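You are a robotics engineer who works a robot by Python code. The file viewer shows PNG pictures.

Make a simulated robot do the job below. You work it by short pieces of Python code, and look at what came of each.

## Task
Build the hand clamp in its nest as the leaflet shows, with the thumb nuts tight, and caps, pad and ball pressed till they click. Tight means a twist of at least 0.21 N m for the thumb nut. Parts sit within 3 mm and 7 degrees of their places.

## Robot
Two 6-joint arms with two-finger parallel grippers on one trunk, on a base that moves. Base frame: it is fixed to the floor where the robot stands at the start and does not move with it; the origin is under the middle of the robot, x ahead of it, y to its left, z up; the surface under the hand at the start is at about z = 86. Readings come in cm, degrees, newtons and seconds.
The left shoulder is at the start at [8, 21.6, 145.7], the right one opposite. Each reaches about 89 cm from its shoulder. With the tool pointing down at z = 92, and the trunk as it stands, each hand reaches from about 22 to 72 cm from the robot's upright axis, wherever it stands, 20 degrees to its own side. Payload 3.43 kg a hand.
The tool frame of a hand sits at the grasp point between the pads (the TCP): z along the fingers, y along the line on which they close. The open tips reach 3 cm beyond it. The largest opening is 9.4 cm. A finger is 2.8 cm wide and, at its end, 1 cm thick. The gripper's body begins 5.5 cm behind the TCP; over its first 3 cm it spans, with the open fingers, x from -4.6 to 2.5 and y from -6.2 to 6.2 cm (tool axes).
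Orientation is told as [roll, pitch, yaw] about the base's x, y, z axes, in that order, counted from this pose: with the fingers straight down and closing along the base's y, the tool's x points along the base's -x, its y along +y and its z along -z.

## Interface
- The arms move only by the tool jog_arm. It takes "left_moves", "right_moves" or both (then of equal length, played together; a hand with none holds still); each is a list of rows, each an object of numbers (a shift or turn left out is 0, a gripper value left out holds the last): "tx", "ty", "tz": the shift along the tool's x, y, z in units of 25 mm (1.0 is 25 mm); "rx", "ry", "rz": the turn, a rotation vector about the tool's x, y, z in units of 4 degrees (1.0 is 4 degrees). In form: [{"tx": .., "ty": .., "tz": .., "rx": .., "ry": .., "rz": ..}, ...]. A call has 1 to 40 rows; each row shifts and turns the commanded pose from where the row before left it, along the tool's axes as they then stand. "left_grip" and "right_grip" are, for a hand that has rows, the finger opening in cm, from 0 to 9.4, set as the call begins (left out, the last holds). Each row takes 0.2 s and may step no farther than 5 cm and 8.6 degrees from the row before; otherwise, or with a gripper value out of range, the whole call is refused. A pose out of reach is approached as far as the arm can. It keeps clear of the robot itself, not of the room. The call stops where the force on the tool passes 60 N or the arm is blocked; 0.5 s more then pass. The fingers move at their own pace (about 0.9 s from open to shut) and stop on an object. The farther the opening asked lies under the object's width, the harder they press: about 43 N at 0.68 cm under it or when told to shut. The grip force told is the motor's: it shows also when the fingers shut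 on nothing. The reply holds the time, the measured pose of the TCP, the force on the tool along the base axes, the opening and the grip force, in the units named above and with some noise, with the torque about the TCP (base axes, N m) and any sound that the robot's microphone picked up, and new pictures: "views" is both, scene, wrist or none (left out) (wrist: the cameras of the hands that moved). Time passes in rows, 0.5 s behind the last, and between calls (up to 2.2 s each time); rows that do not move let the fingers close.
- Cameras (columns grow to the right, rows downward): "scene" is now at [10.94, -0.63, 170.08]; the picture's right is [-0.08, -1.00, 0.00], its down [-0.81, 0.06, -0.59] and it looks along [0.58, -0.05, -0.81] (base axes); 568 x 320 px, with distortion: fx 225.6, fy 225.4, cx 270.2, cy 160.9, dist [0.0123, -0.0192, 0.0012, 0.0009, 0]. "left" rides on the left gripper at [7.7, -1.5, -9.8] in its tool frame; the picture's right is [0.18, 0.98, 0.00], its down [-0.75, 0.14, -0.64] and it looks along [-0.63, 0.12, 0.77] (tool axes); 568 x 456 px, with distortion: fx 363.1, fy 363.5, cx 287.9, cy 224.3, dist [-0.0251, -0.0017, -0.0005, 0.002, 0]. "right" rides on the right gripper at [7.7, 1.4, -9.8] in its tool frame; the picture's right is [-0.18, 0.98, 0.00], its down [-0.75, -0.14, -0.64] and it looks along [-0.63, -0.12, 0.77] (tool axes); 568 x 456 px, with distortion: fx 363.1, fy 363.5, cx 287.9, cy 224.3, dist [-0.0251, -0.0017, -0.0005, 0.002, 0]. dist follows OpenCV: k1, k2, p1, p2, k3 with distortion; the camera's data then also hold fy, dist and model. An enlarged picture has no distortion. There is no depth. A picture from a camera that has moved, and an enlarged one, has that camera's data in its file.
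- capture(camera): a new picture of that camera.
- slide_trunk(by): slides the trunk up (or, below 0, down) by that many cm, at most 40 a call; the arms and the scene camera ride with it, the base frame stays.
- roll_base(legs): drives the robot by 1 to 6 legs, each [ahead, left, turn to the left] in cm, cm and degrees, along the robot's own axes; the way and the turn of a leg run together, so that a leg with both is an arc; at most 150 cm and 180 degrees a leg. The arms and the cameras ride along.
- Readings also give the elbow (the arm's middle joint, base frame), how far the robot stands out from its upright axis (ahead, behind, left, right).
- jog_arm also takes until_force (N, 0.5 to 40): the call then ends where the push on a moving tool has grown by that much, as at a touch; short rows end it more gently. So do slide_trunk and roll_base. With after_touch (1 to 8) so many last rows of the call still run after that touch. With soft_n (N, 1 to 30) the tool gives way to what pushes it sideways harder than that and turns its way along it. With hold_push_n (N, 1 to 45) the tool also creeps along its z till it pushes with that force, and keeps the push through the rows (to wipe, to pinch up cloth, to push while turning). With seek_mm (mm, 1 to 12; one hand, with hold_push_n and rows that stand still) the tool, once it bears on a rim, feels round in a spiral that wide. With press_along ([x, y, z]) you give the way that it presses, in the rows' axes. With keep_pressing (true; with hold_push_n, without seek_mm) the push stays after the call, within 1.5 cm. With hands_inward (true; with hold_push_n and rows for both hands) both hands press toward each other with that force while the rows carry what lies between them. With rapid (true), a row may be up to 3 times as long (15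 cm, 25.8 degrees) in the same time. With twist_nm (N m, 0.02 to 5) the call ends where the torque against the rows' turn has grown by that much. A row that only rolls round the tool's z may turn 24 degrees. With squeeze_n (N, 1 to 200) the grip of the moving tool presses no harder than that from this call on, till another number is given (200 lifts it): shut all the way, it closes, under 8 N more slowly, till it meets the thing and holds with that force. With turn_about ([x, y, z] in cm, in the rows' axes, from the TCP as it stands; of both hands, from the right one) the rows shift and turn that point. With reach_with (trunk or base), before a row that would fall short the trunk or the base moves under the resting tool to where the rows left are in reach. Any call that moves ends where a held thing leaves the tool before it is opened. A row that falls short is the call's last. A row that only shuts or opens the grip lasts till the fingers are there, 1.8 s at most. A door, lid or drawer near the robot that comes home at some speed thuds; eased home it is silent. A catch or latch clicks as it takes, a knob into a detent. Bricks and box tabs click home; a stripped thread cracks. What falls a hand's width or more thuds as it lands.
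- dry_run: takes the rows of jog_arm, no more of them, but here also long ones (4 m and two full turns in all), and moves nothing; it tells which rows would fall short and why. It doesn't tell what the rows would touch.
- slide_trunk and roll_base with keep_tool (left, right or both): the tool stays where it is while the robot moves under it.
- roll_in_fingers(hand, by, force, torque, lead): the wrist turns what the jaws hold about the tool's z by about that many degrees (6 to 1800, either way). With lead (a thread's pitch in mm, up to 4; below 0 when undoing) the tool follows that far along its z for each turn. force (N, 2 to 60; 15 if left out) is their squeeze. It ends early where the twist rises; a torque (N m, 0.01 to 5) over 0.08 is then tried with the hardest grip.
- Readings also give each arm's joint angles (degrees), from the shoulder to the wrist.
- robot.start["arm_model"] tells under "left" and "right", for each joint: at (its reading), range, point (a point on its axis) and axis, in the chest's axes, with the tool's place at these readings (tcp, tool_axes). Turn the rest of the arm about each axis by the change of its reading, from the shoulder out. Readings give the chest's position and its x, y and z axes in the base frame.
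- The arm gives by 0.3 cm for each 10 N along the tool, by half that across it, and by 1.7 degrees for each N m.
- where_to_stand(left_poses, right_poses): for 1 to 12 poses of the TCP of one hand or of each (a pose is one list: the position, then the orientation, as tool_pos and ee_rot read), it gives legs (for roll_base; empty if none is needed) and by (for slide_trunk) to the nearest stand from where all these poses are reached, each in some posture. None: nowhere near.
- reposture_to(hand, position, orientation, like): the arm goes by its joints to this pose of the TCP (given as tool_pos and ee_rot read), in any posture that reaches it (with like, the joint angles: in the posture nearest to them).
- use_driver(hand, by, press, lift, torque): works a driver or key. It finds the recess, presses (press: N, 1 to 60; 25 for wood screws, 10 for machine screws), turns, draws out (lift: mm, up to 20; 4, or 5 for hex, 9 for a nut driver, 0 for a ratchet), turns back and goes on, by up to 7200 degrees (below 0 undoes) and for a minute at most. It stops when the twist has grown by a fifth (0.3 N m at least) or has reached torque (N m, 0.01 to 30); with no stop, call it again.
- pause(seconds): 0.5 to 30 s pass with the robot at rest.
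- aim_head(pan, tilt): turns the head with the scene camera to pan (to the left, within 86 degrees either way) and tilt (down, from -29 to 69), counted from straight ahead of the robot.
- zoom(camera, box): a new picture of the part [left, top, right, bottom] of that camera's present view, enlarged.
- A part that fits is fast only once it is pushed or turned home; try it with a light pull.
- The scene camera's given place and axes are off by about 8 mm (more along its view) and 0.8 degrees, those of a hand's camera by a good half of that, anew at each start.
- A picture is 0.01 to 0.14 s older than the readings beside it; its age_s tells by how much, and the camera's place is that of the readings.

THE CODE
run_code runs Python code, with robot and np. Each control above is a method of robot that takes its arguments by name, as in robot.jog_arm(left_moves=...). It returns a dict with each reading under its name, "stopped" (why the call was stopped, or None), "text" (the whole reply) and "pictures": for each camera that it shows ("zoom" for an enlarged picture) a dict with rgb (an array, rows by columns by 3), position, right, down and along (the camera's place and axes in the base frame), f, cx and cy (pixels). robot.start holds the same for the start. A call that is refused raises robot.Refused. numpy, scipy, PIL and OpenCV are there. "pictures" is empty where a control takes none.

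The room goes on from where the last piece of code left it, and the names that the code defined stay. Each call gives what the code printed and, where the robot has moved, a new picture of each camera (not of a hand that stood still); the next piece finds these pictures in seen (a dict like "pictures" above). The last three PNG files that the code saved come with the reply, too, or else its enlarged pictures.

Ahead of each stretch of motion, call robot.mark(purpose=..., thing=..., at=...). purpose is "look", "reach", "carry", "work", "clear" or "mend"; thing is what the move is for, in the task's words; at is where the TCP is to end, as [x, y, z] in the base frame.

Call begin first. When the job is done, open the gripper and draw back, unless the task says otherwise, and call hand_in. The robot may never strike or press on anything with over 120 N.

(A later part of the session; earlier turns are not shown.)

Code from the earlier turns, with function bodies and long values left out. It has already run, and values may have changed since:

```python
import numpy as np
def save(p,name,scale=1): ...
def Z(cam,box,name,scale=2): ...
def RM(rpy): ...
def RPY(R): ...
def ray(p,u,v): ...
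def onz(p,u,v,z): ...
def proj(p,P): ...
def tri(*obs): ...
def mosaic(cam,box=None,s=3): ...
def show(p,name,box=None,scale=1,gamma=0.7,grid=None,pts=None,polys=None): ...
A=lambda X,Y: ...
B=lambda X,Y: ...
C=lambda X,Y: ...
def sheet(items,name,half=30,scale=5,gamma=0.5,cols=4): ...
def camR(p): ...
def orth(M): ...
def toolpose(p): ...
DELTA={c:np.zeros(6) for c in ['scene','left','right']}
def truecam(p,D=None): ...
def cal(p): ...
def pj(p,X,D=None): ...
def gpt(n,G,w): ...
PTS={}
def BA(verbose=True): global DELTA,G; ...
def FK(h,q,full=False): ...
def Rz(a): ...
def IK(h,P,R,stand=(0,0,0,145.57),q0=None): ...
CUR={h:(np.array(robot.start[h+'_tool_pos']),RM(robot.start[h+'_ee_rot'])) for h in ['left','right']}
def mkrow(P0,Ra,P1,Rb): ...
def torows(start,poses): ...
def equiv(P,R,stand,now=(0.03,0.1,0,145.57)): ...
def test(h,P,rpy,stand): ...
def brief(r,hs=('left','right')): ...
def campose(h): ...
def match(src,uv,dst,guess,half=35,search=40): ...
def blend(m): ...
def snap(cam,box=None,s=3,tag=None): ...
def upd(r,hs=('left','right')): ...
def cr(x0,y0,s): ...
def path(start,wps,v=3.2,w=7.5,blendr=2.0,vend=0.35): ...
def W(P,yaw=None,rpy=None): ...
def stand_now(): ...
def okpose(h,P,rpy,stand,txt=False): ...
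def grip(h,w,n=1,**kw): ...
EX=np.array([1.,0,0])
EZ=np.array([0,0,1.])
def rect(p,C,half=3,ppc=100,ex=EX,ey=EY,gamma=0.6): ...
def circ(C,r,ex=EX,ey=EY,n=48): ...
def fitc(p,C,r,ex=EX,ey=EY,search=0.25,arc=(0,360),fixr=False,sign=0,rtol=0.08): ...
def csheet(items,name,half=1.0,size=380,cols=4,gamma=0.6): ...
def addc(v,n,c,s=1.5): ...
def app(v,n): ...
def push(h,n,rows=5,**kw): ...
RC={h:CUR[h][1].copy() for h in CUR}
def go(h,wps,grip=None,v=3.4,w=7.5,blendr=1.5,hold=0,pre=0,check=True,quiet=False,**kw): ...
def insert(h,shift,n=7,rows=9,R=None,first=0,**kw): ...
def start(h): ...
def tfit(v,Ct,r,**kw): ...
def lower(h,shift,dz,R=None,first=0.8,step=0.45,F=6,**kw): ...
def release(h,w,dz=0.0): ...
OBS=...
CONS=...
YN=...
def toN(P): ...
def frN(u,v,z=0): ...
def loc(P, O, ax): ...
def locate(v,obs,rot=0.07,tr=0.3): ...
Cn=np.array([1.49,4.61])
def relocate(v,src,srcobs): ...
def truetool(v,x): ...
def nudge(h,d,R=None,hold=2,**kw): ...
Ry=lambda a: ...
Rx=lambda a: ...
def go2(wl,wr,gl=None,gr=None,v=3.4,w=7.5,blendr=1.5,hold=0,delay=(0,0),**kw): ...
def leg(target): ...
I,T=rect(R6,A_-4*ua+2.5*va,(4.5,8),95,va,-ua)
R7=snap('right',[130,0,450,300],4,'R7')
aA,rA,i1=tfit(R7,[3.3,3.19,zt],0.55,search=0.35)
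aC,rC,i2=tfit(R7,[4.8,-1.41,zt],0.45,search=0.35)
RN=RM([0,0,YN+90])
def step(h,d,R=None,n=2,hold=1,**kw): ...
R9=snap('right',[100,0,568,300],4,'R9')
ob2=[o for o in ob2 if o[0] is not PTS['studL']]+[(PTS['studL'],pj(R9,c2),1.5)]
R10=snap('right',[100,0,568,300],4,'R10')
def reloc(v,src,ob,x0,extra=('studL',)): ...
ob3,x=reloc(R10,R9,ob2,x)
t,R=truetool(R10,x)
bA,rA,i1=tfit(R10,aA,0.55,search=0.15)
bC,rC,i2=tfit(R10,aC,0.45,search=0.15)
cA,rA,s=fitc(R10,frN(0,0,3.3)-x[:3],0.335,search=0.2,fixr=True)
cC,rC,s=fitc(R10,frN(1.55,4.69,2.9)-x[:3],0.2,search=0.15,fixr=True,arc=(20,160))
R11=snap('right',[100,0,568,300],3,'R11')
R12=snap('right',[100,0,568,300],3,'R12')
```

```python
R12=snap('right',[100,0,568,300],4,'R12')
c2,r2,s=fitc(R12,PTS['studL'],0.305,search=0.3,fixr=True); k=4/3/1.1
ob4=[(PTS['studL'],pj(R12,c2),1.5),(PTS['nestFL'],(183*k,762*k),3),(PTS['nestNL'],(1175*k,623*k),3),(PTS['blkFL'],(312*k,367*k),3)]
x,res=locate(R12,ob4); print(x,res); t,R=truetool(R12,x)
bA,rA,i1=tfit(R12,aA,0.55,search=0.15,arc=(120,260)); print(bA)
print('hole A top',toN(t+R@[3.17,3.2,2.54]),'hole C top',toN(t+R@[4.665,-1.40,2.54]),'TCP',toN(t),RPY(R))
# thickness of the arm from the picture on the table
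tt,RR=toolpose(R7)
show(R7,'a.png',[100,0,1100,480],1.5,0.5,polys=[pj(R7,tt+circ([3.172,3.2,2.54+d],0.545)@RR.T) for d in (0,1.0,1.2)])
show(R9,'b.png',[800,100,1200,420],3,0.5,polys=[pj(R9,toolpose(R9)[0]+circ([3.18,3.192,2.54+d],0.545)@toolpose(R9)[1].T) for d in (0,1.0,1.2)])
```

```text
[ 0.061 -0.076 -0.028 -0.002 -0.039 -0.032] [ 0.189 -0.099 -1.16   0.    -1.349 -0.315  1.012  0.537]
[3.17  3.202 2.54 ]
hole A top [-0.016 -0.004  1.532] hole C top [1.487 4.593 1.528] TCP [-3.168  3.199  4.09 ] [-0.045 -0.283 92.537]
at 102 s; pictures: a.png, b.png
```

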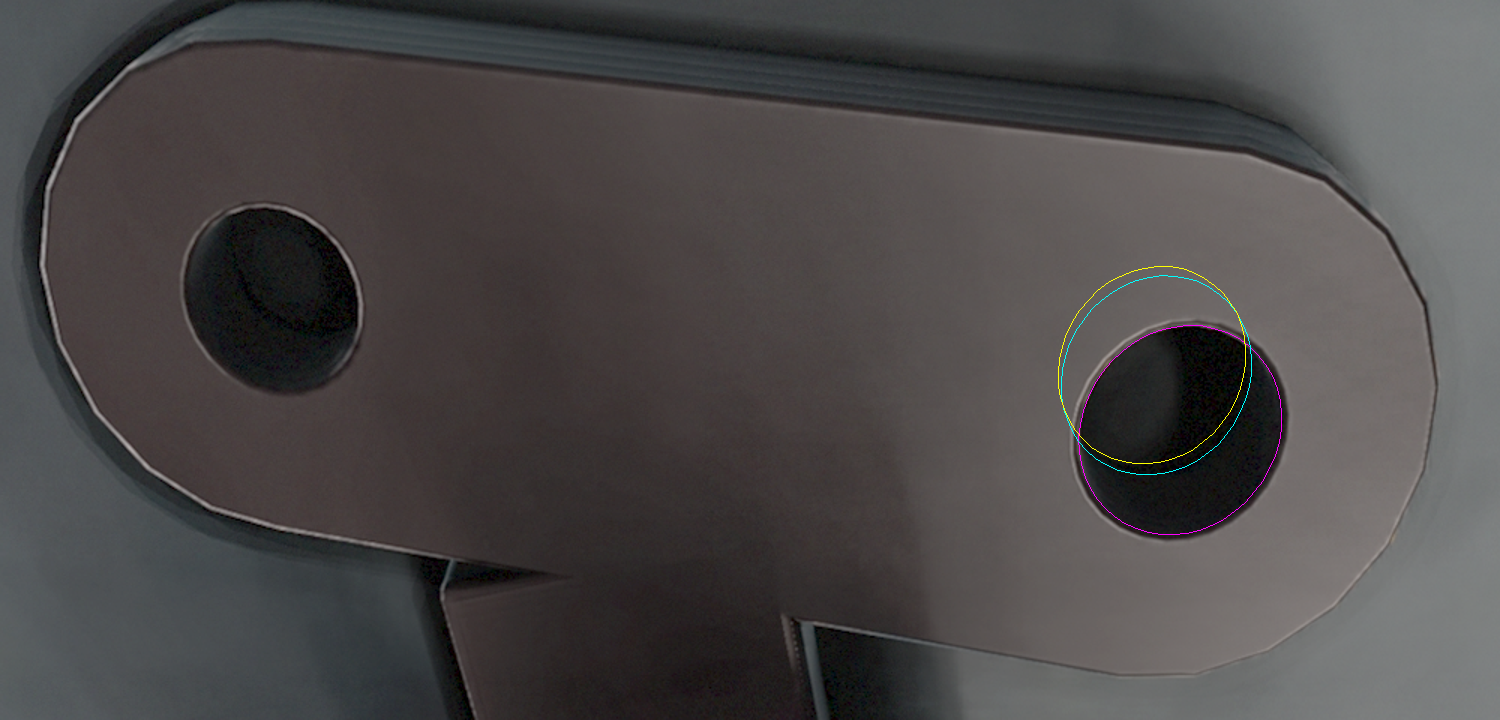

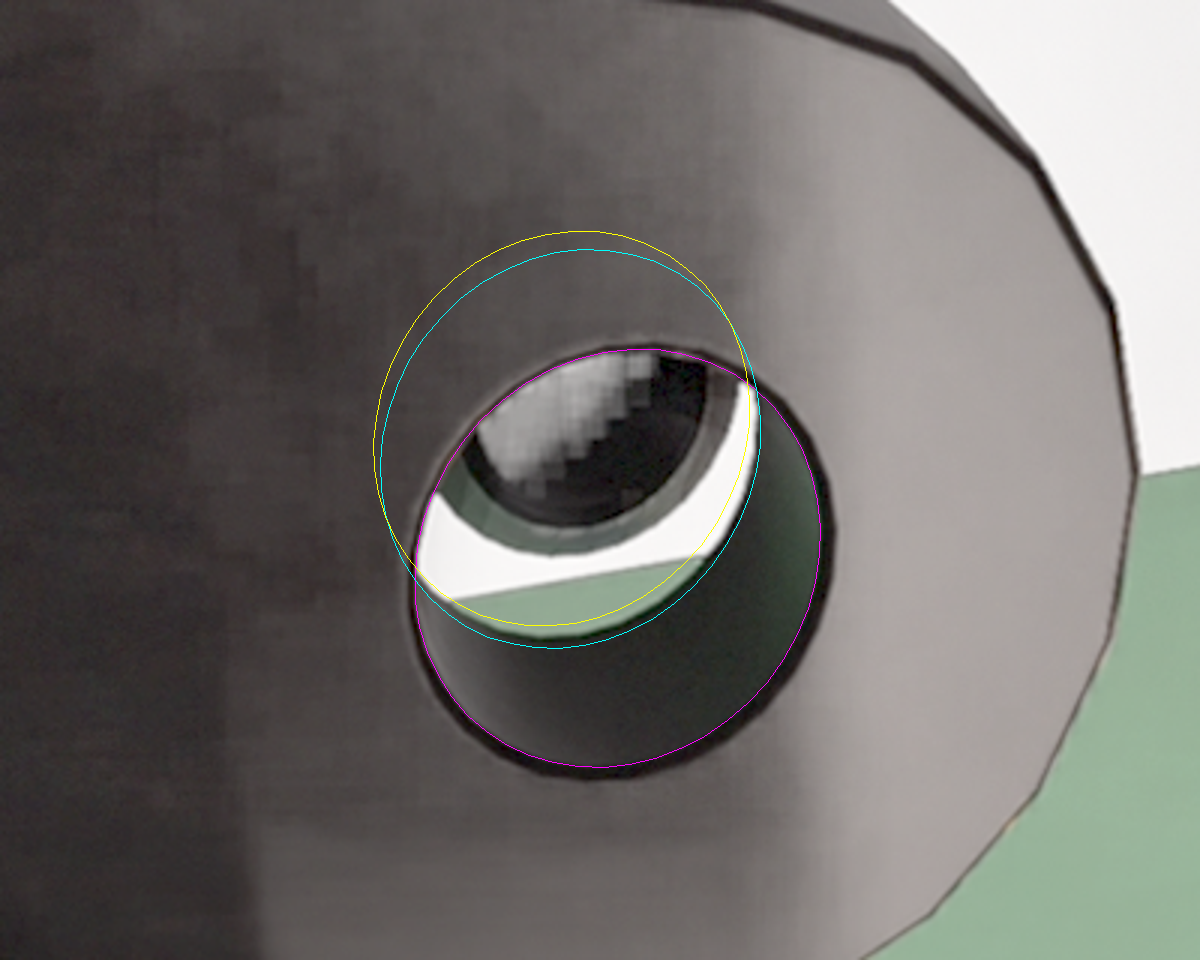

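```python
for v,o in ((R12,ob4),(R9,ob2)):
    for X,uv,s in o:
        n=[k for k in PTS if PTS[k] is X][0]; OBS.append((v,n,uv[0],uv[1],s))
OBS[:]=[o for o in OBS if not o[1].startswith('arm')]
CONS[:]=[lambda P:[(P['pinL'][2]-P['pinR'][2])/.03,(P['w1'][2]-P['w4'][2])/.03,(P['blkFR'][2]-P['blkFL'][2])/.03,(P['riv2'][2]-86.3)/.5],
 lambda P:(P['postNR'][:2]-P['postNRb'][:2])/.03,
 lambda P:[(P[n][2]-P['cv1'][2])/.03 for n in ('cv2','cv3','cv4')]+[(P['holeL'][2]-P['holeR'][2])/.02,(P['studL'][2]-P['studR'][2])/.02]+[(P[n][2]-P['w1'][2])/.02 for n in ('w2','w3')]+[(P['uh'][2]-P['uh2'][2])/.02,(P['lp'][2]-P['lp2'][2])/.02]+[(P[n][2]-P['nestNR'][2])/.05 for n in ('nestNL','nestFL')],
 lambda P:[(P['cap1'][2]-P['cap2'][2])/.03,(P['hD'][2]-P['hB'][2])/.02,(P['nut2'][2]-P['nut1'][2])/.05]+[(P[n][2]-P['gLn'][2])/.03 for n in ('gLf','gRi','gRo')]]
BA(False); print(DELTA); 
for n in ('holeL','studL','hB','hD','hTip','cap1','cap2','nut2','sp1','cv1','w3','uh','nestFL'): print(n,PTS[n])
yh=86.54; vh=Rz(yh)@EX; uh_=np.cross(vh,EZ); GH=PTS['hB']+1.02*uh_+7.15*vh; print(GH)
P0=CUR['right'][0].copy()
robot.mark(purpose='clear',thing='clamp arm',at=[float(P0[0]),float(P0[1]),99])
r=release('right',3.2)
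robot.mark(purpose='reach',thing='handle',at=[float(GH[0]),float(GH[1]),89.3])
r=go('right',[([P0[0],P0[1],99.3],RN),W([66,-32,99.5],90),W([GH[0],GH[1]+1.5,95.5],yh),W([GH[0],GH[1],92.3],yh)],v=3.6,hold=1)
R13=snap('right',[60,0,500,300],4,'R13')
I,T=rect(R13,PTS['hB']+7*vh,(9,5),70,vh,-uh_); I.rotate(90,expand=True).save('a.png')
S7=snap('scene',[270,200,380,300],6,'S7'); show(S7,'b.png',None,2,0.7)
```

```text
{'scene': array([ 0.011,  0.901, -0.666, -0.782, -0.233,  0.096]), 'left': array([ 0.282,  0.355,  0.185,  0.162, -0.507, -0.081]), 'right': array([ 0.438,  0.223,  0.39 ,  0.15 ,  0.423, -0.292])}
holeL [ 53.905 -17.988  90.107]
studL [ 50.569 -19.125  94.818]
hB [ 65.417 -66.599  87.118]
hD [ 62.165 -64.105  87.116]
hTip [ 67.288 -50.462  86.802]
cap1 [ 80.532 -29.421  87.15 ]
cap2 [ 70.643 -40.678  87.151]
nut2 [ 77.942 -55.052  87.311]
sp1 [ 80.72  -36.49   87.875]
cv1 [101.89  -15.259  86.663]
w3 [51.79  10.456 87.327]
uh [59.66  11.553 87.346]
nestFL [65.501 -8.505 86.957]
[ 66.866 -59.524  87.118]
t=103.0 stopped=None
 right: pos [57.0, -14.61, 94.21] rot [0.1, -0.3, 92.6] F [0.5, -0.3, -0.5] T [0.0, -0.04, -0.01] w 3.18 gf 0.0 q [-14.2, -16.2, 0.0, 113.9, 0.3, -97.6, -43.3]
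 base [21.55, -20.96, 35.0] chest [21.45, -20.92, 149.88]
 right joints allow a turn about the tool's z of: [210.0, -120.0]
Traceback (most recent call last):
  File "code71", line 17, in <module>
    r=go('right',[([P0[0],P0[1],99.3],RN),W([66,-32,99.5],90),W([GH[0],GH[1]+1.5,95.5],yh),W([GH[0],GH[1],92.3],yh)],v=3.6,hold=1)
  File "code36", line 12, in go
    if 'every row is in reach' not in d: raise Exception(d)
                                         ^^^^^^^^^^^^^^^^^^
Exception: right hand would fall short: row 10, 11, 12, 13, 14, 15, 16, 17, 18 (row 10: the arm would meet the robot's body; short by 1.5 cm and 0.0 degrees; another posture of the arm reaches the last pose; with reach_with the robot looks for a place from which the rows are in reach)
at 103 s; pictures: scene, right
```

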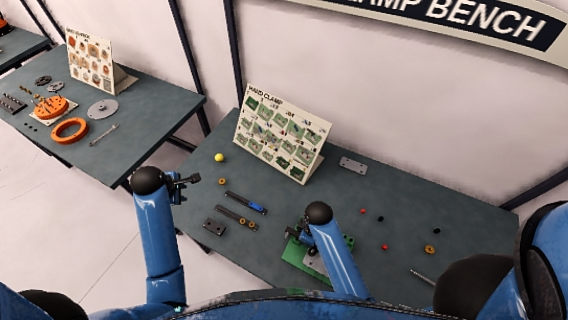

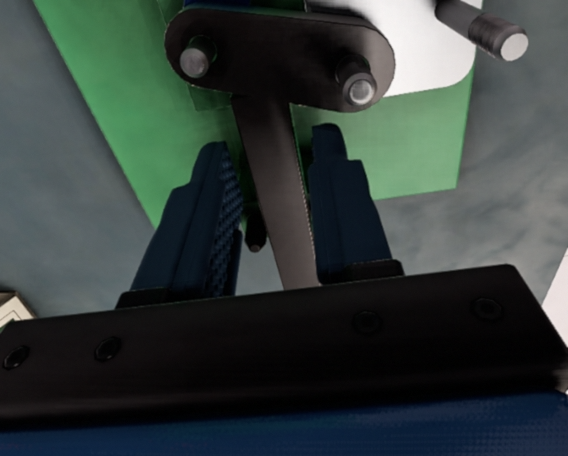

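```python
TH=frN(9.72,7.15); print(TH,[okpose('right',[TH[0],TH[1],z],[0,0,YN],stand_now()) for z in (93.5,99)],okpose('right',[GH[0],GH[1],89.3],[0,0,yh],stand_now()))
r=go('right',[([P0[0],P0[1],99.3],RN),W([69,-29,99.5],91),W([71,-45,98],89),W([GH[0]+0.5,GH[1]+1.5,95.5],yh),W([GH[0],GH[1],92.3],yh)],v=3.6,hold=1)
R13=snap('right',[60,0,500,300],4,'R13')
I,T=rect(R13,PTS['hB']+7*vh,(9,5),70,vh,-uh_); I.rotate(90,expand=True).save('a.png')
S7=snap('scene',[270,200,380,300],6,'S7'); show(S7,'b.png',None,2,0.7)
```

```text
[ 61.496 -27.368  90.107] [True, True] True
t=107.0 stopped=None
 right: pos [67.18, -59.77, 92.04] rot [0.0, 0.0, 86.6] F [0.4, -0.5, -0.5] T [0.01, 0.0, 0.0] w 3.18 gf 0.2 q [78.9, 2.3, 0.0, 91.9, 0.0, -94.2, -130.6]
 base [21.55, -20.96, 35.0] chest [21.46, -20.93, 149.88]
 right joints allow a turn about the tool's z of: [300.0, -40.0]
 off [ 0.21  -0.208 -0.292] [0.049 0.012 0.065] 19 rows
at 107 s; pictures: scene, right, a.png, b.png
```

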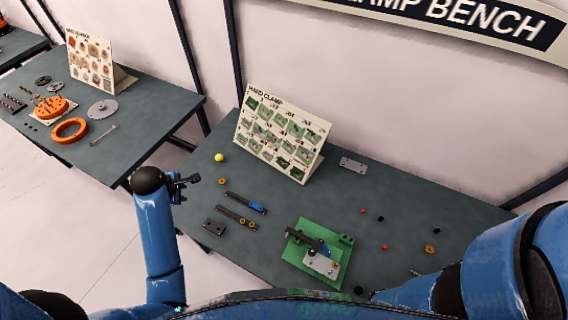

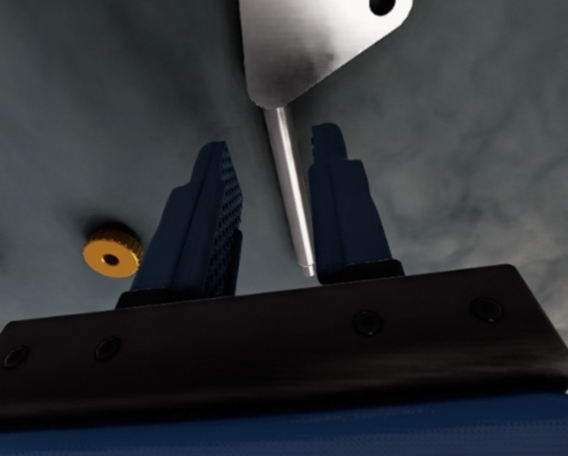

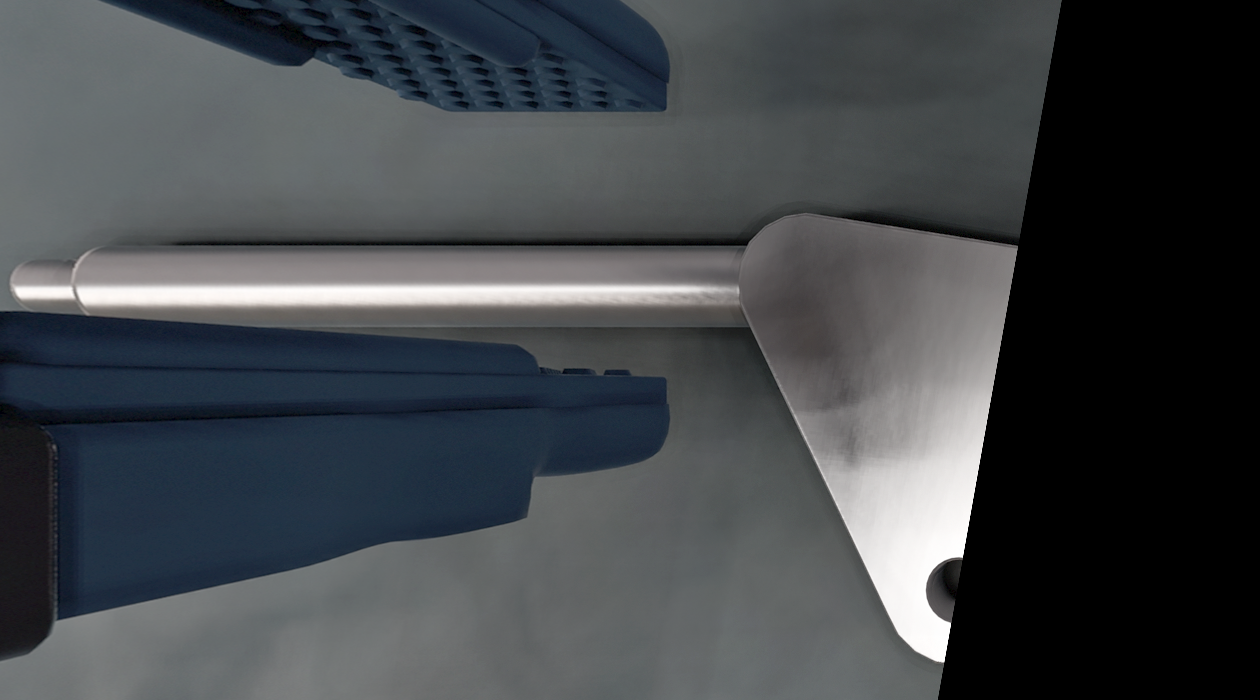

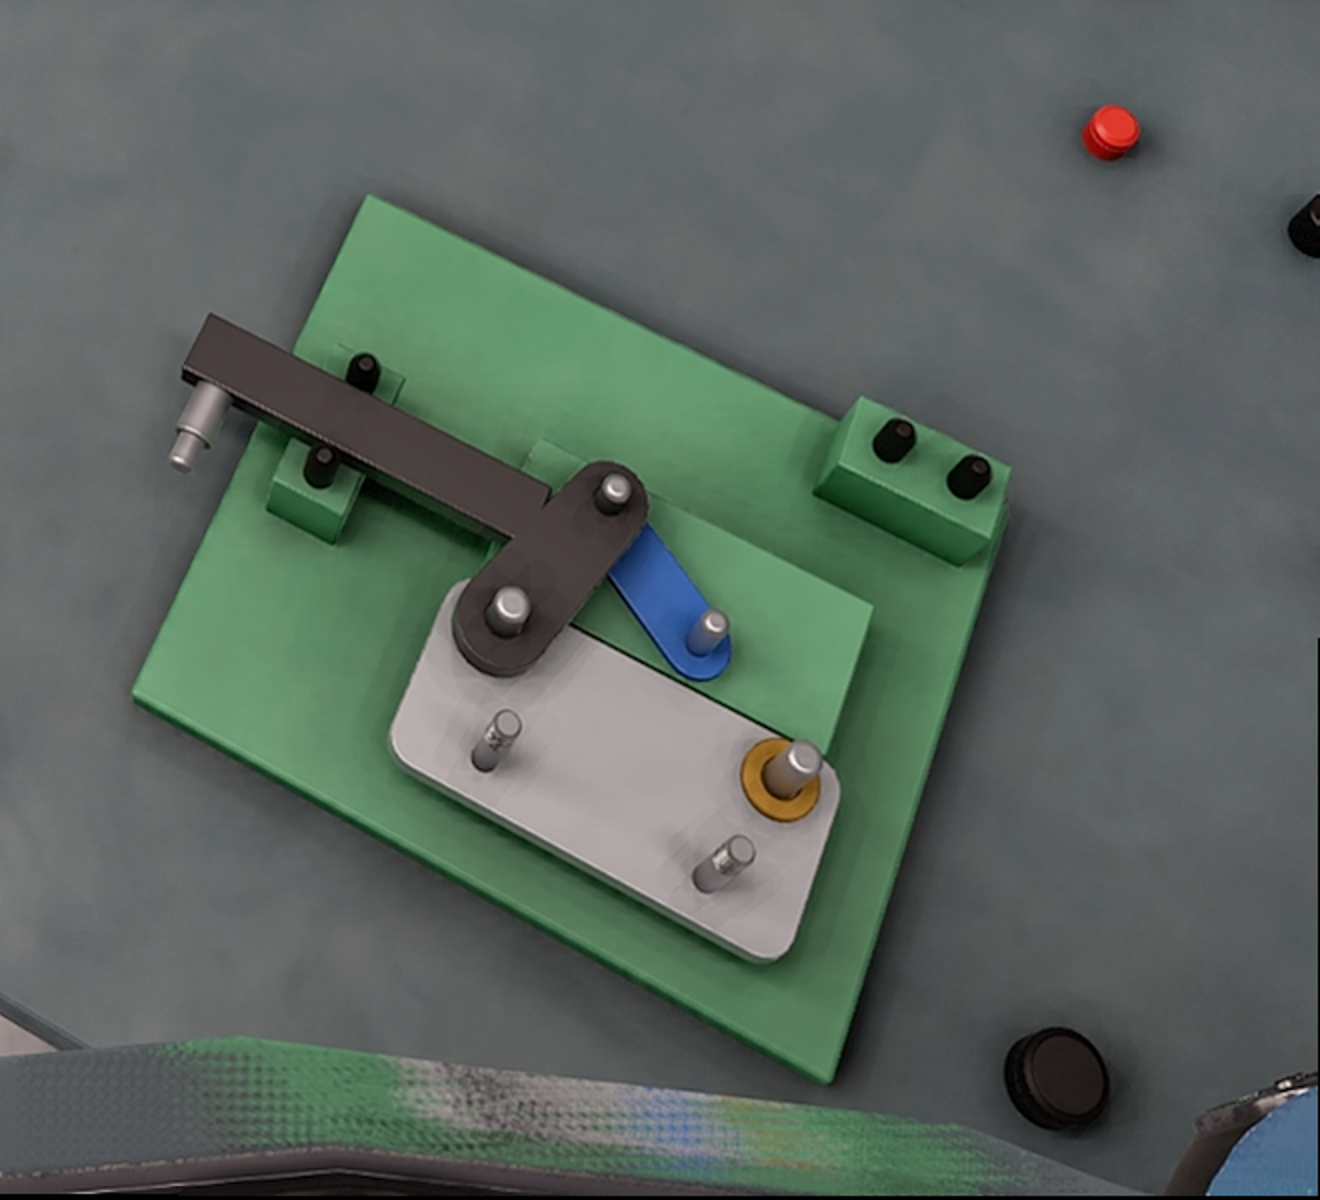

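```python
G2=PTS['hB']+0.98*uh_+7.0*vh; P=CUR['right'][0]
r=lower('right',0.85*(G2-P)[:2],P[2]-89.2,R=RM([0,0,yh]),F=4)
r=grip('right',0)
R14=snap('right',[130,0,500,300],4,'R14'); t,R=toolpose(R14); zt=t[2]-87.12
aD,rD,i1=tfit(R14,[4.7,4.43,zt],0.455,search=0.35); print(aD,rD)
csheet([i1],'b.png'); show(R14,'a.png',None,1,0.6)
```

```text
t=108.8 stopped=None
 right: pos [66.75, -59.57, 89.52] rot [-0.1, 0.1, 86.6] F [-0.4, 0.3, 0.2] T [0.01, -0.01, -0.02] w 3.18 gf 0.1 q [79.1, 2.0, 0.0, 87.8, 0.0, -89.7, -130.8]
 base [21.55, -20.96, 35.0] chest [21.45, -20.94, 149.88]
 right joints allow a turn about the tool's z of: [300.0, -40.0]
 now [ 66.688 -59.604  89.454] moved [-0.388  0.128 -2.554]
t=109.6 stopped=None
 right: pos [66.64, -59.68, 89.39] rot [-0.1, 0.1, 86.6] F [0.3, -0.6, 0.2] T [-0.01, 0.0, 0.02] w 1.13 gf 42.8 q [79.2, 2.0, 0.0, 87.8, 0.0, -89.6, -130.9]
 base [21.55, -20.97, 35.0] chest [21.45, -20.94, 149.88]
 right joints allow a turn about the tool's z of: [300.0, -40.0]
[4.705 4.377 2.304] 0.4698145774549074
at 110 s; pictures: scene, right, b.png, a.png
```

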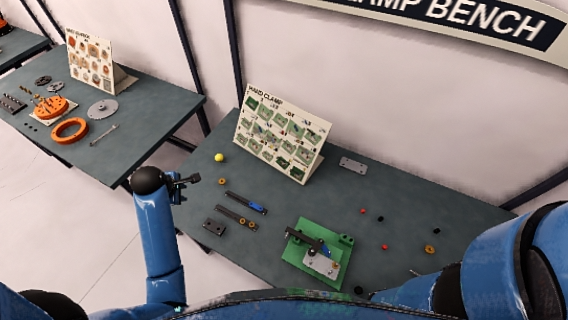

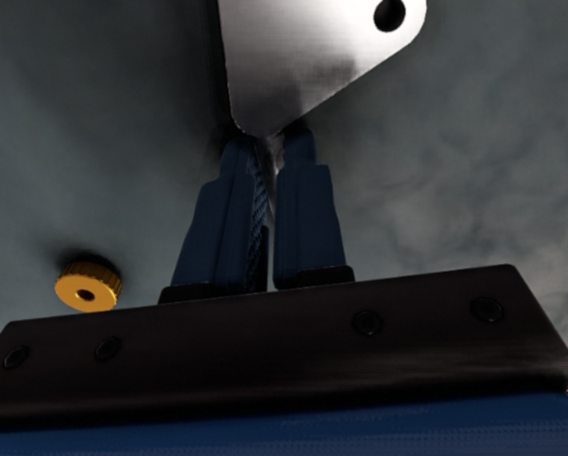

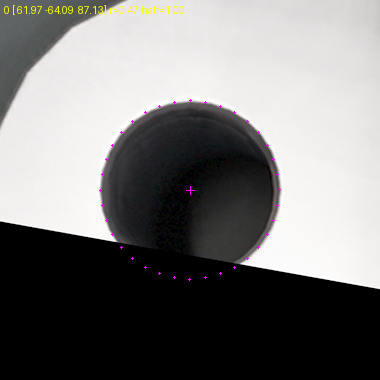

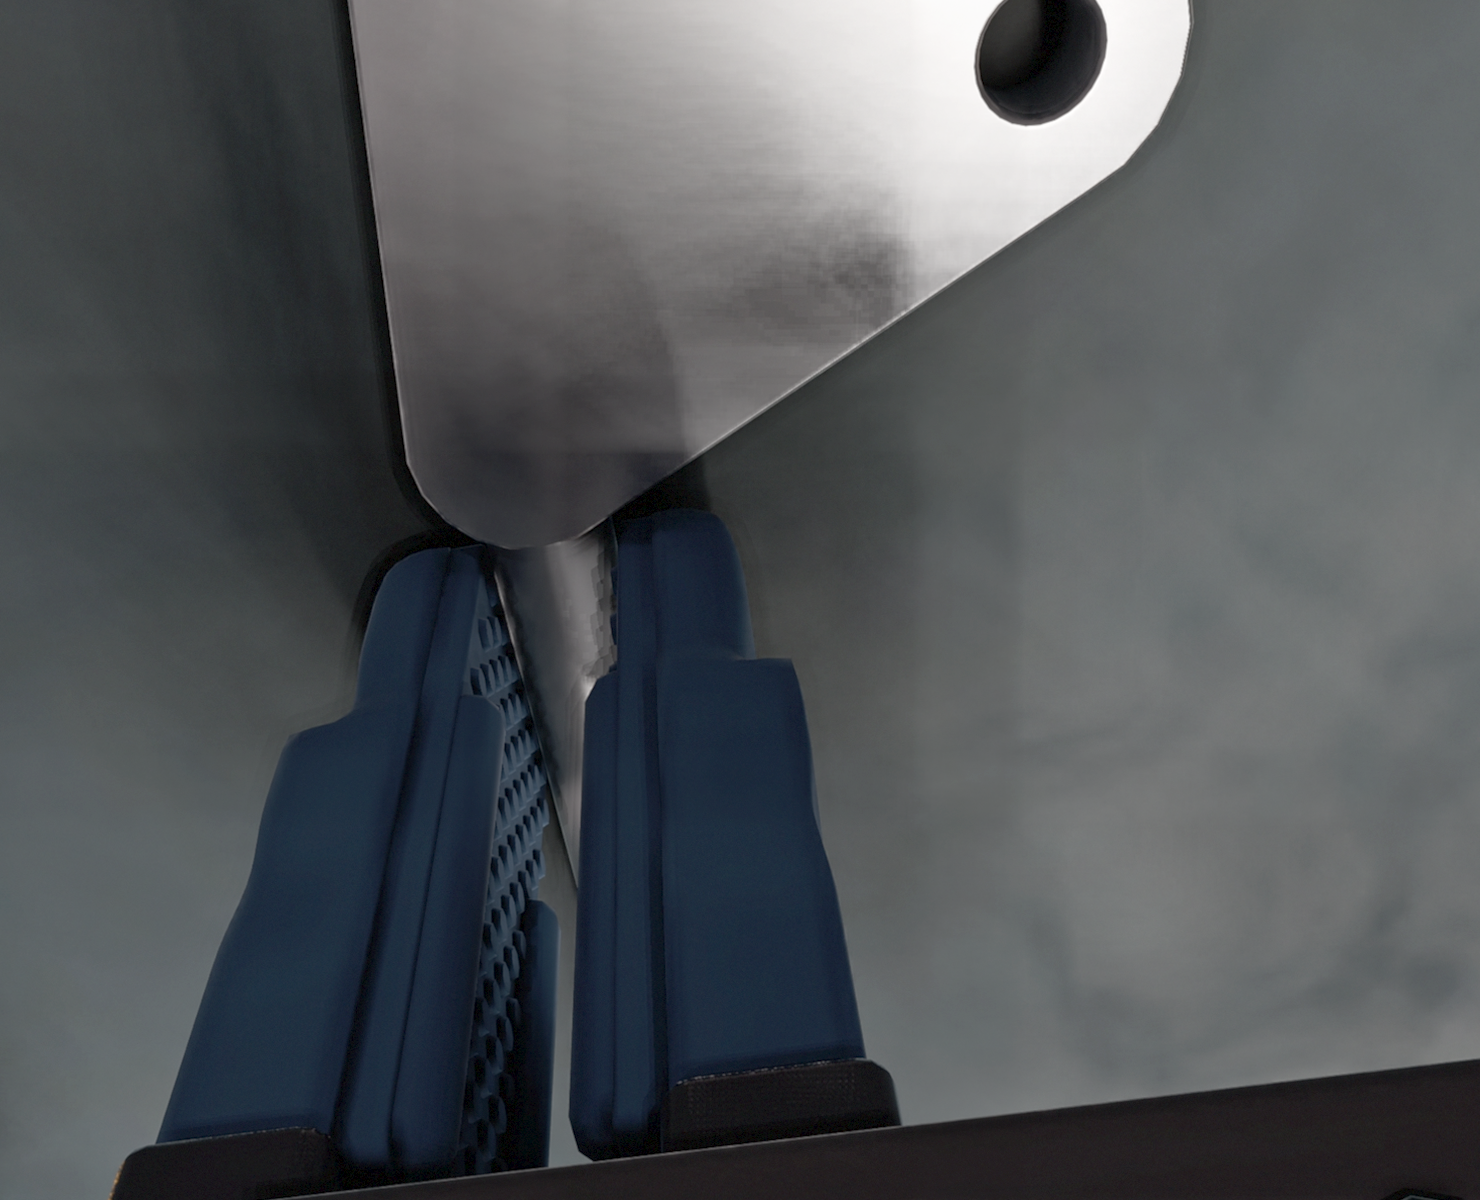

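```python
it=[]; v=S7; d=[]
for n in ('studL','studR'):
    c,r_,s=fitc(v,PTS[n],0.305,search=0.25,fixr=True); d.append(c-PTS[n]); it.append((v,c,r_))
d=np.mean(d,0)
for nm,X,rr in (('A',frN(0,0,3.3),0.335),('B',frN(8.7,0,3.3),0.335),('C',frN(1.56,4.7,2.9),0.22),('D',frN(5.38,2.4,2.9),0.22)):
    c,r_,s=fitc(v,X+d,rr,search=0.15,fixr=True); print(v['tag'],nm,toN(c-d)); it.append((v,c,r_))
csheet(it,'c.png',cols=6,size=260)
RH=RM([0,0,YN]); aB=aD+np.array([2.304,-3.409,0]); print(aB)
T0=frN(8.7,0)-RH@np.array([aB[0],aB[1],0]); print(T0)
P0=CUR['right'][0].copy()
robot.mark(purpose='carry',thing='handle',at=[float(T0[0]),float(T0[1]),93.9])
r=go('right',[W(P0+[0,0,3],yh),W([71,-47,98],55),W([68.5,-33,100],15),W([T0[0]+0.8,T0[1]-0.3,99.8],YN),W([T0[0],T0[1],98.2],YN)],v=3.4,hold=2)
R15=snap('right',[0,0,568,300],4,'R15'); show(R15,'a.png',None,0.7,0.6,grid=100,pts=[pj(R15,PTS[n]) for n in ('studL','blkFL','blkFR','postNR','postNRb','nestFL','gLn','gLf','gRi','gRo')]+[pj(R15,frN(0,0,3.3)),pj(R15,frN(*Cn,2.9))])
bD,rD,i1=tfit(R15,aD,0.47,search=0.35); print(bD,rD); csheet([i1],'b.png')
```

```text
S7 A [-0.073 -0.076  3.3  ]
S7 B [ 8.694 -0.069  3.3  ]
S7 C [1.444 4.542 2.9  ]
S7 D [5.282 2.307 2.9  ]
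[7.009 0.968 2.304]
[ 61.352 -27.323  90.107]
t=113.3 stopped=None
 right: pos [61.5, -27.09, 98.35] rot [-0.1, -0.3, 2.5] F [-0.7, 1.1, -3.6] T [-0.06, -0.08, -0.03] w 1.12 gf 42.6 q [16.6, -21.3, 0.0, 125.1, -0.2, -103.6, 15.9]
 base [21.55, -20.97, 35.0] chest [21.47, -20.94, 149.88]
 right joints allow a turn about the tool's z of: [150.0, -180.0]
 off [0.086 0.207 0.13 ] [-0.105 -0.333 -0.162] 18 rows
[4.699 4.386 2.304] 0.4660547714203974
at 113 s; pictures: scene, right, c.png, a.png, b.png
```

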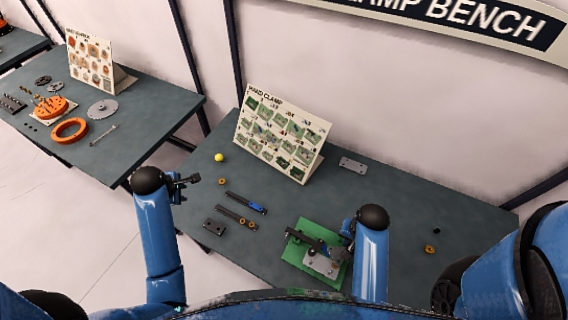

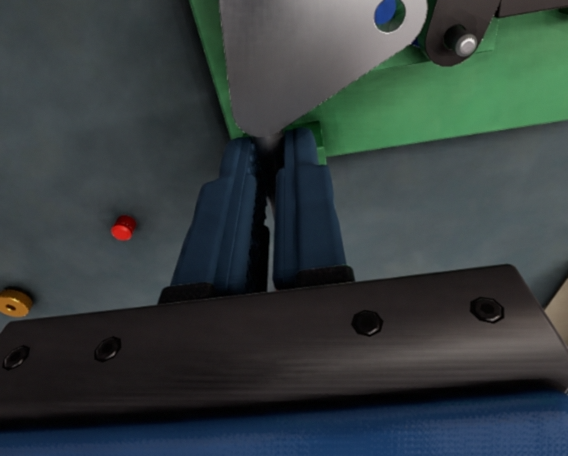

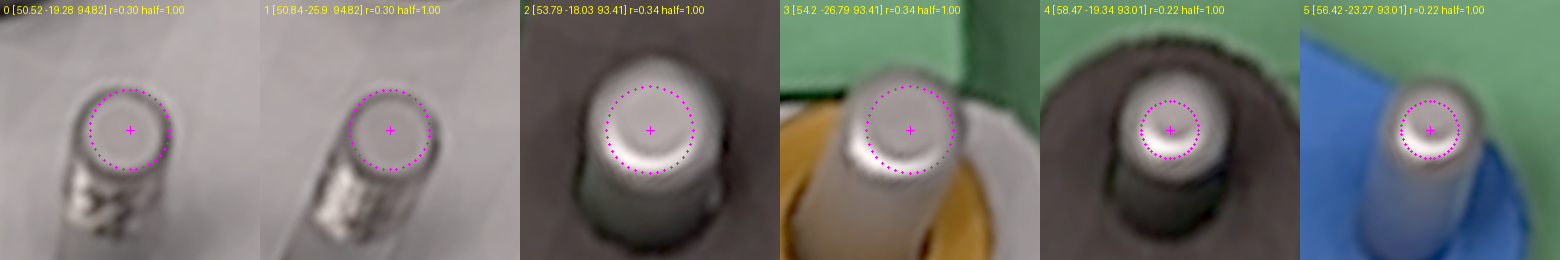

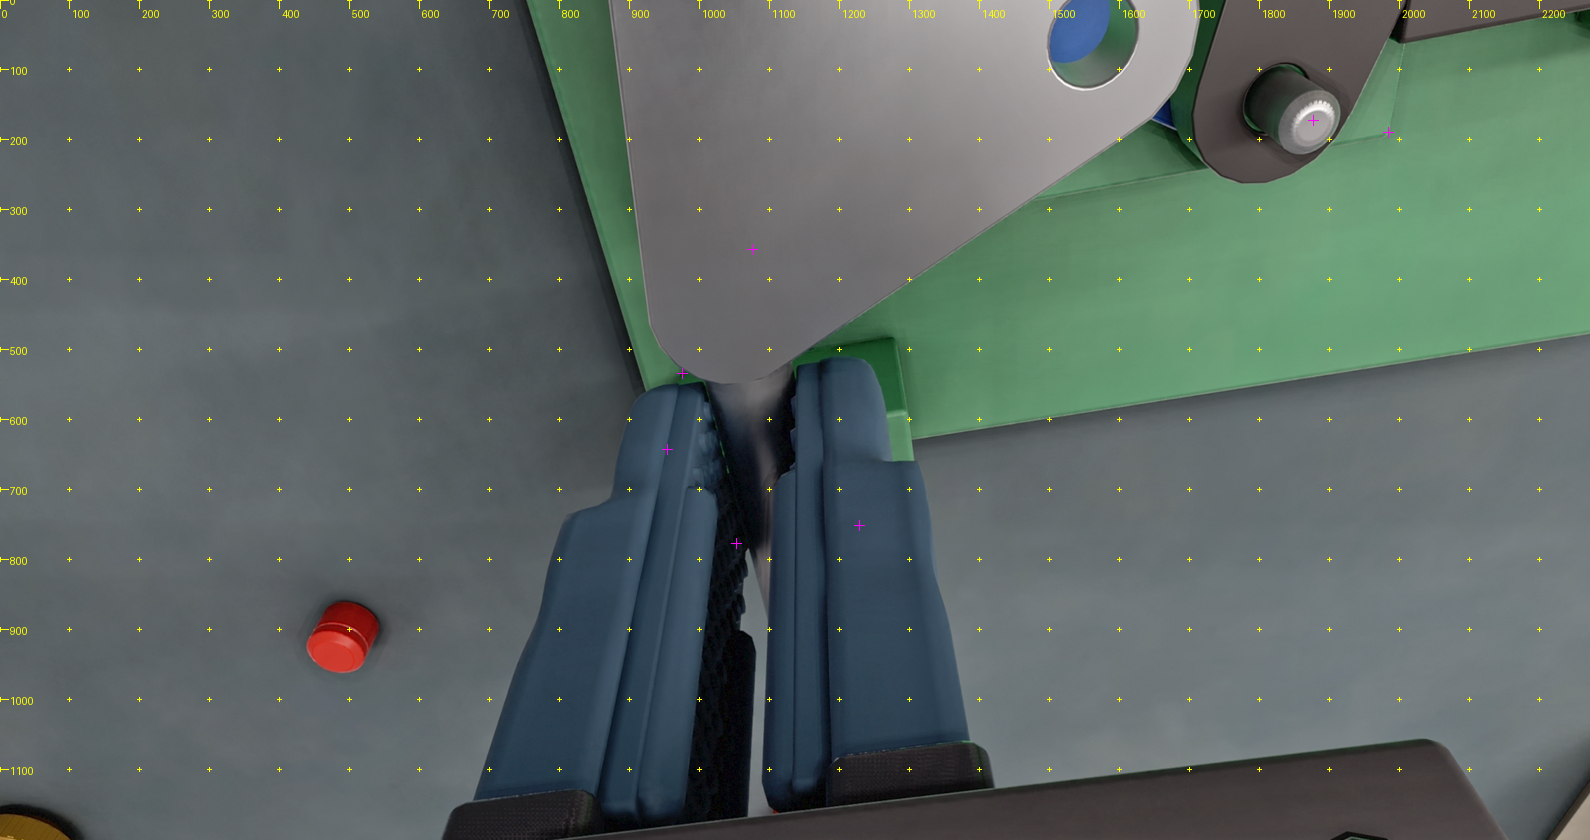

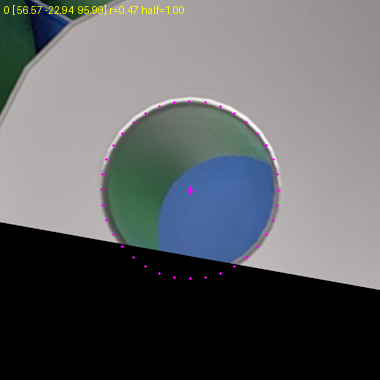

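```python
for n in ('postNR','postNRb','gRi','gRo','blkFL'): print(n,toN(PTS[n]))
pNL=frN(7.28,9.415,toN(PTS['postNR'])[2]); pNLb=frN(7.28,9.425,toN(PTS['postNRb'])[2]); pC=frN(1.475,4.61,2.9)
cC,rC,s=fitc(R15,pC,0.21,search=0.2); c2,r2,s=fitc(R15,PTS['cap2'],0.6,search=0.3)
sheet([(R15,1389/.7,134/.7),(R15,895/.7,338/.7),(R15,907/.7,411/.7),(R15,*pj(R15,cC)),(R15,*pj(R15,c2))],'a.png',half=50,scale=3,cols=5)
ob5=[(PTS['blkFL'],(1389/.7,134/.7),2.5),(pNL,(907/.7,411/.7),3),(pNLb,(895/.7,338/.7),3),(pC,pj(R15,cC),4),(PTS['cap2'],pj(R15,c2),5)]
x,res=locate(R15,ob5); print(x,res); t,R=truetool(R15,x)
print('hole B',toN(t+R@[7.005,0.975,3.5]),'hole D',toN(t+R@[4.70,4.385,3.5]),RPY(R),'rod at guides',toN(t+R@[-3.45,0,3.5]))
```

```text
postNR [12.118  9.414  0.239]
postNRb [12.135  9.426 -3.084]
gRi [ 8.543 10.451  2.316]
gRo [10.847 10.443  2.321]
blkFL [-0.966  5.973 -0.078]
[ 0.039  0.094 -0.166 -0.005 -0.013  0.017] [-0.537 -0.176  0.35   0.895  0.443  0.441  0.028 -0.905  0.069 -0.262]
hole B [8.389 0.166 4.514] hole D [4.985 2.48  4.52 ] [-0.126 -0.341  2.498] rod at guides [ 9.391 10.618  4.578]
at 113 s; pictures: a.png
```

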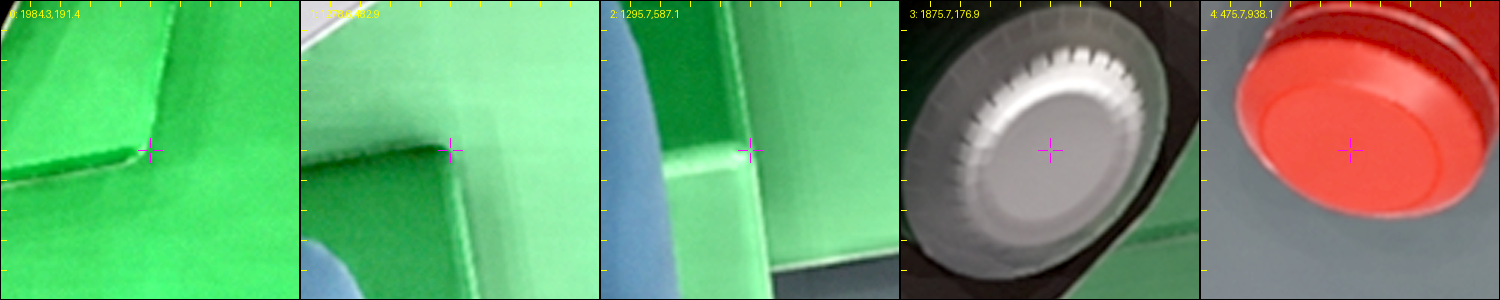

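```python
r=step('right',[-0.09,-0.22,-0.85],R=RH,hold=2)
R16=snap('right',[0,0,568,300],4,'R16')
ob6=relocate(R16,R15,ob5); x,res=locate(R16,ob6); print(x,res); t,R=truetool(R16,x)
print('hole B',toN(t+R@[7.005,0.975,3.5]),'hole D',toN(t+R@[4.70,4.385,3.5]),RPY(R),'rod at guides',toN(t+R@[-3.45,0,3.5]))
show(R16,'a.png',[1200,0,2100,400],1.6,0.6,pts=[o[1] for o in ob6])
```

```text
t=114.2 stopped=None
 right: pos [61.43, -27.43, 97.39] rot [0.0, 0.1, 2.5] F [0.4, 0.3, -4.3] T [-0.03, -0.09, -0.02] w 1.12 gf 43.0 q [17.8, -21.4, 0.0, 123.6, 0.1, -102.5, 14.7]
 base [21.55, -20.96, 35.0] chest [21.48, -20.94, 149.88]
 right joints allow a turn about the tool's z of: [150.0, -180.0]
 moved [-0.077 -0.323 -0.925]
[ 0.082  0.025 -0.088 -0.004 -0.009  0.015] [-0.329 -0.269  0.43   0.919  0.115  0.318 -0.085 -0.614  0.1   -0.366]
hole B [8.772 0.085 3.726] hole D [5.367 2.398 3.721] [-0.001  0.125  2.513] rod at guides [ 9.771 10.538  3.703]
at 114 s; pictures: scene, right, a.png
```

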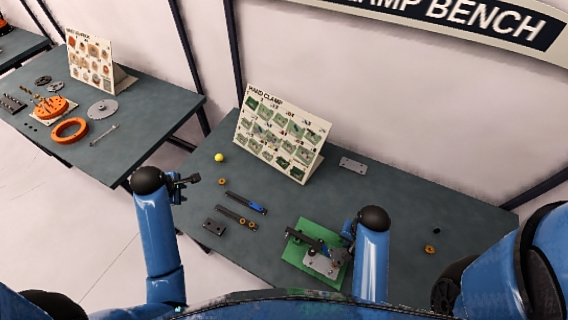

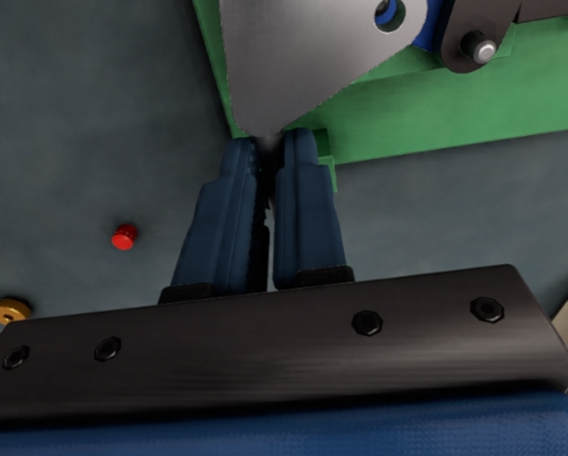

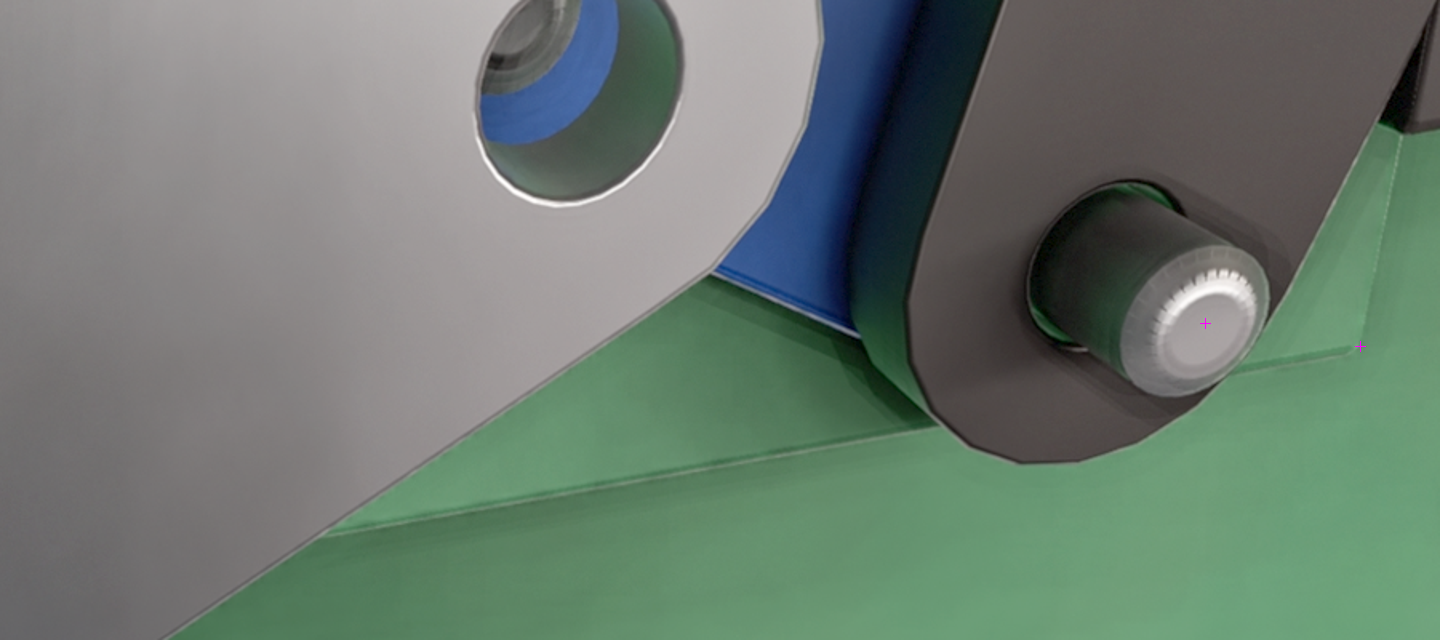

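```python
def sink(h,shift,steps,R=None,F=5,hold=0,**kw):
    P,Rs=start(h); R=Rs if R is None else R; s=np.array([shift[0],shift[1],0.]); z=np.cumsum(steps)
    poses=[(P+s-[0,0,d],R) for d in z]
    r=robot.jog_arm(**{h+'_moves':torows((P,Rs),poses)+[{'tx':0}]*hold},until_force=F,**kw); upd(r,(h,)); RC[h]=R; brief(r,(h,))
    print(' now',CUR[h][0],'moved',CUR[h][0]-P); return r
r=sink('right',[-0.05,0.06],[0.1]+[0.15]*7+[0.3]*7+[0.2]*2,F=6)
R17=snap('right',[0,0,568,300],3,'R17'); show(R17,'a.png',None,0.9,0.6)
```

```text
t=118.2 stopped=stopped in row 17 (right hand): the force on the tool changed by as much as was asked; the commanded pose now lies on the row's line, as far along as the tool got
 right: pos [61.33, -27.28, 94.05] rot [0.0, 0.1, 3.0] F [0.7, 0.1, -2.2] T [0.02, -0.11, 0.0] w 1.12 gf 42.9 q [17.5, -21.8, 0.0, 117.9, 0.1, -96.3, 14.6]
 base [21.56, -20.96, 35.0] chest [21.62, -20.87, 149.94]
 right joints allow a turn about the tool's z of: [150.0, -180.0] | stopped in row 17 (right hand): the force on the tool changed by as much as was asked; the commanded pose now lies on the row's line, as far along as the tool got
 now [ 61.272 -27.325  94.055] moved [-0.09   0.114 -3.35 ]
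at 118 s; pictures: scene, right, a.png
```

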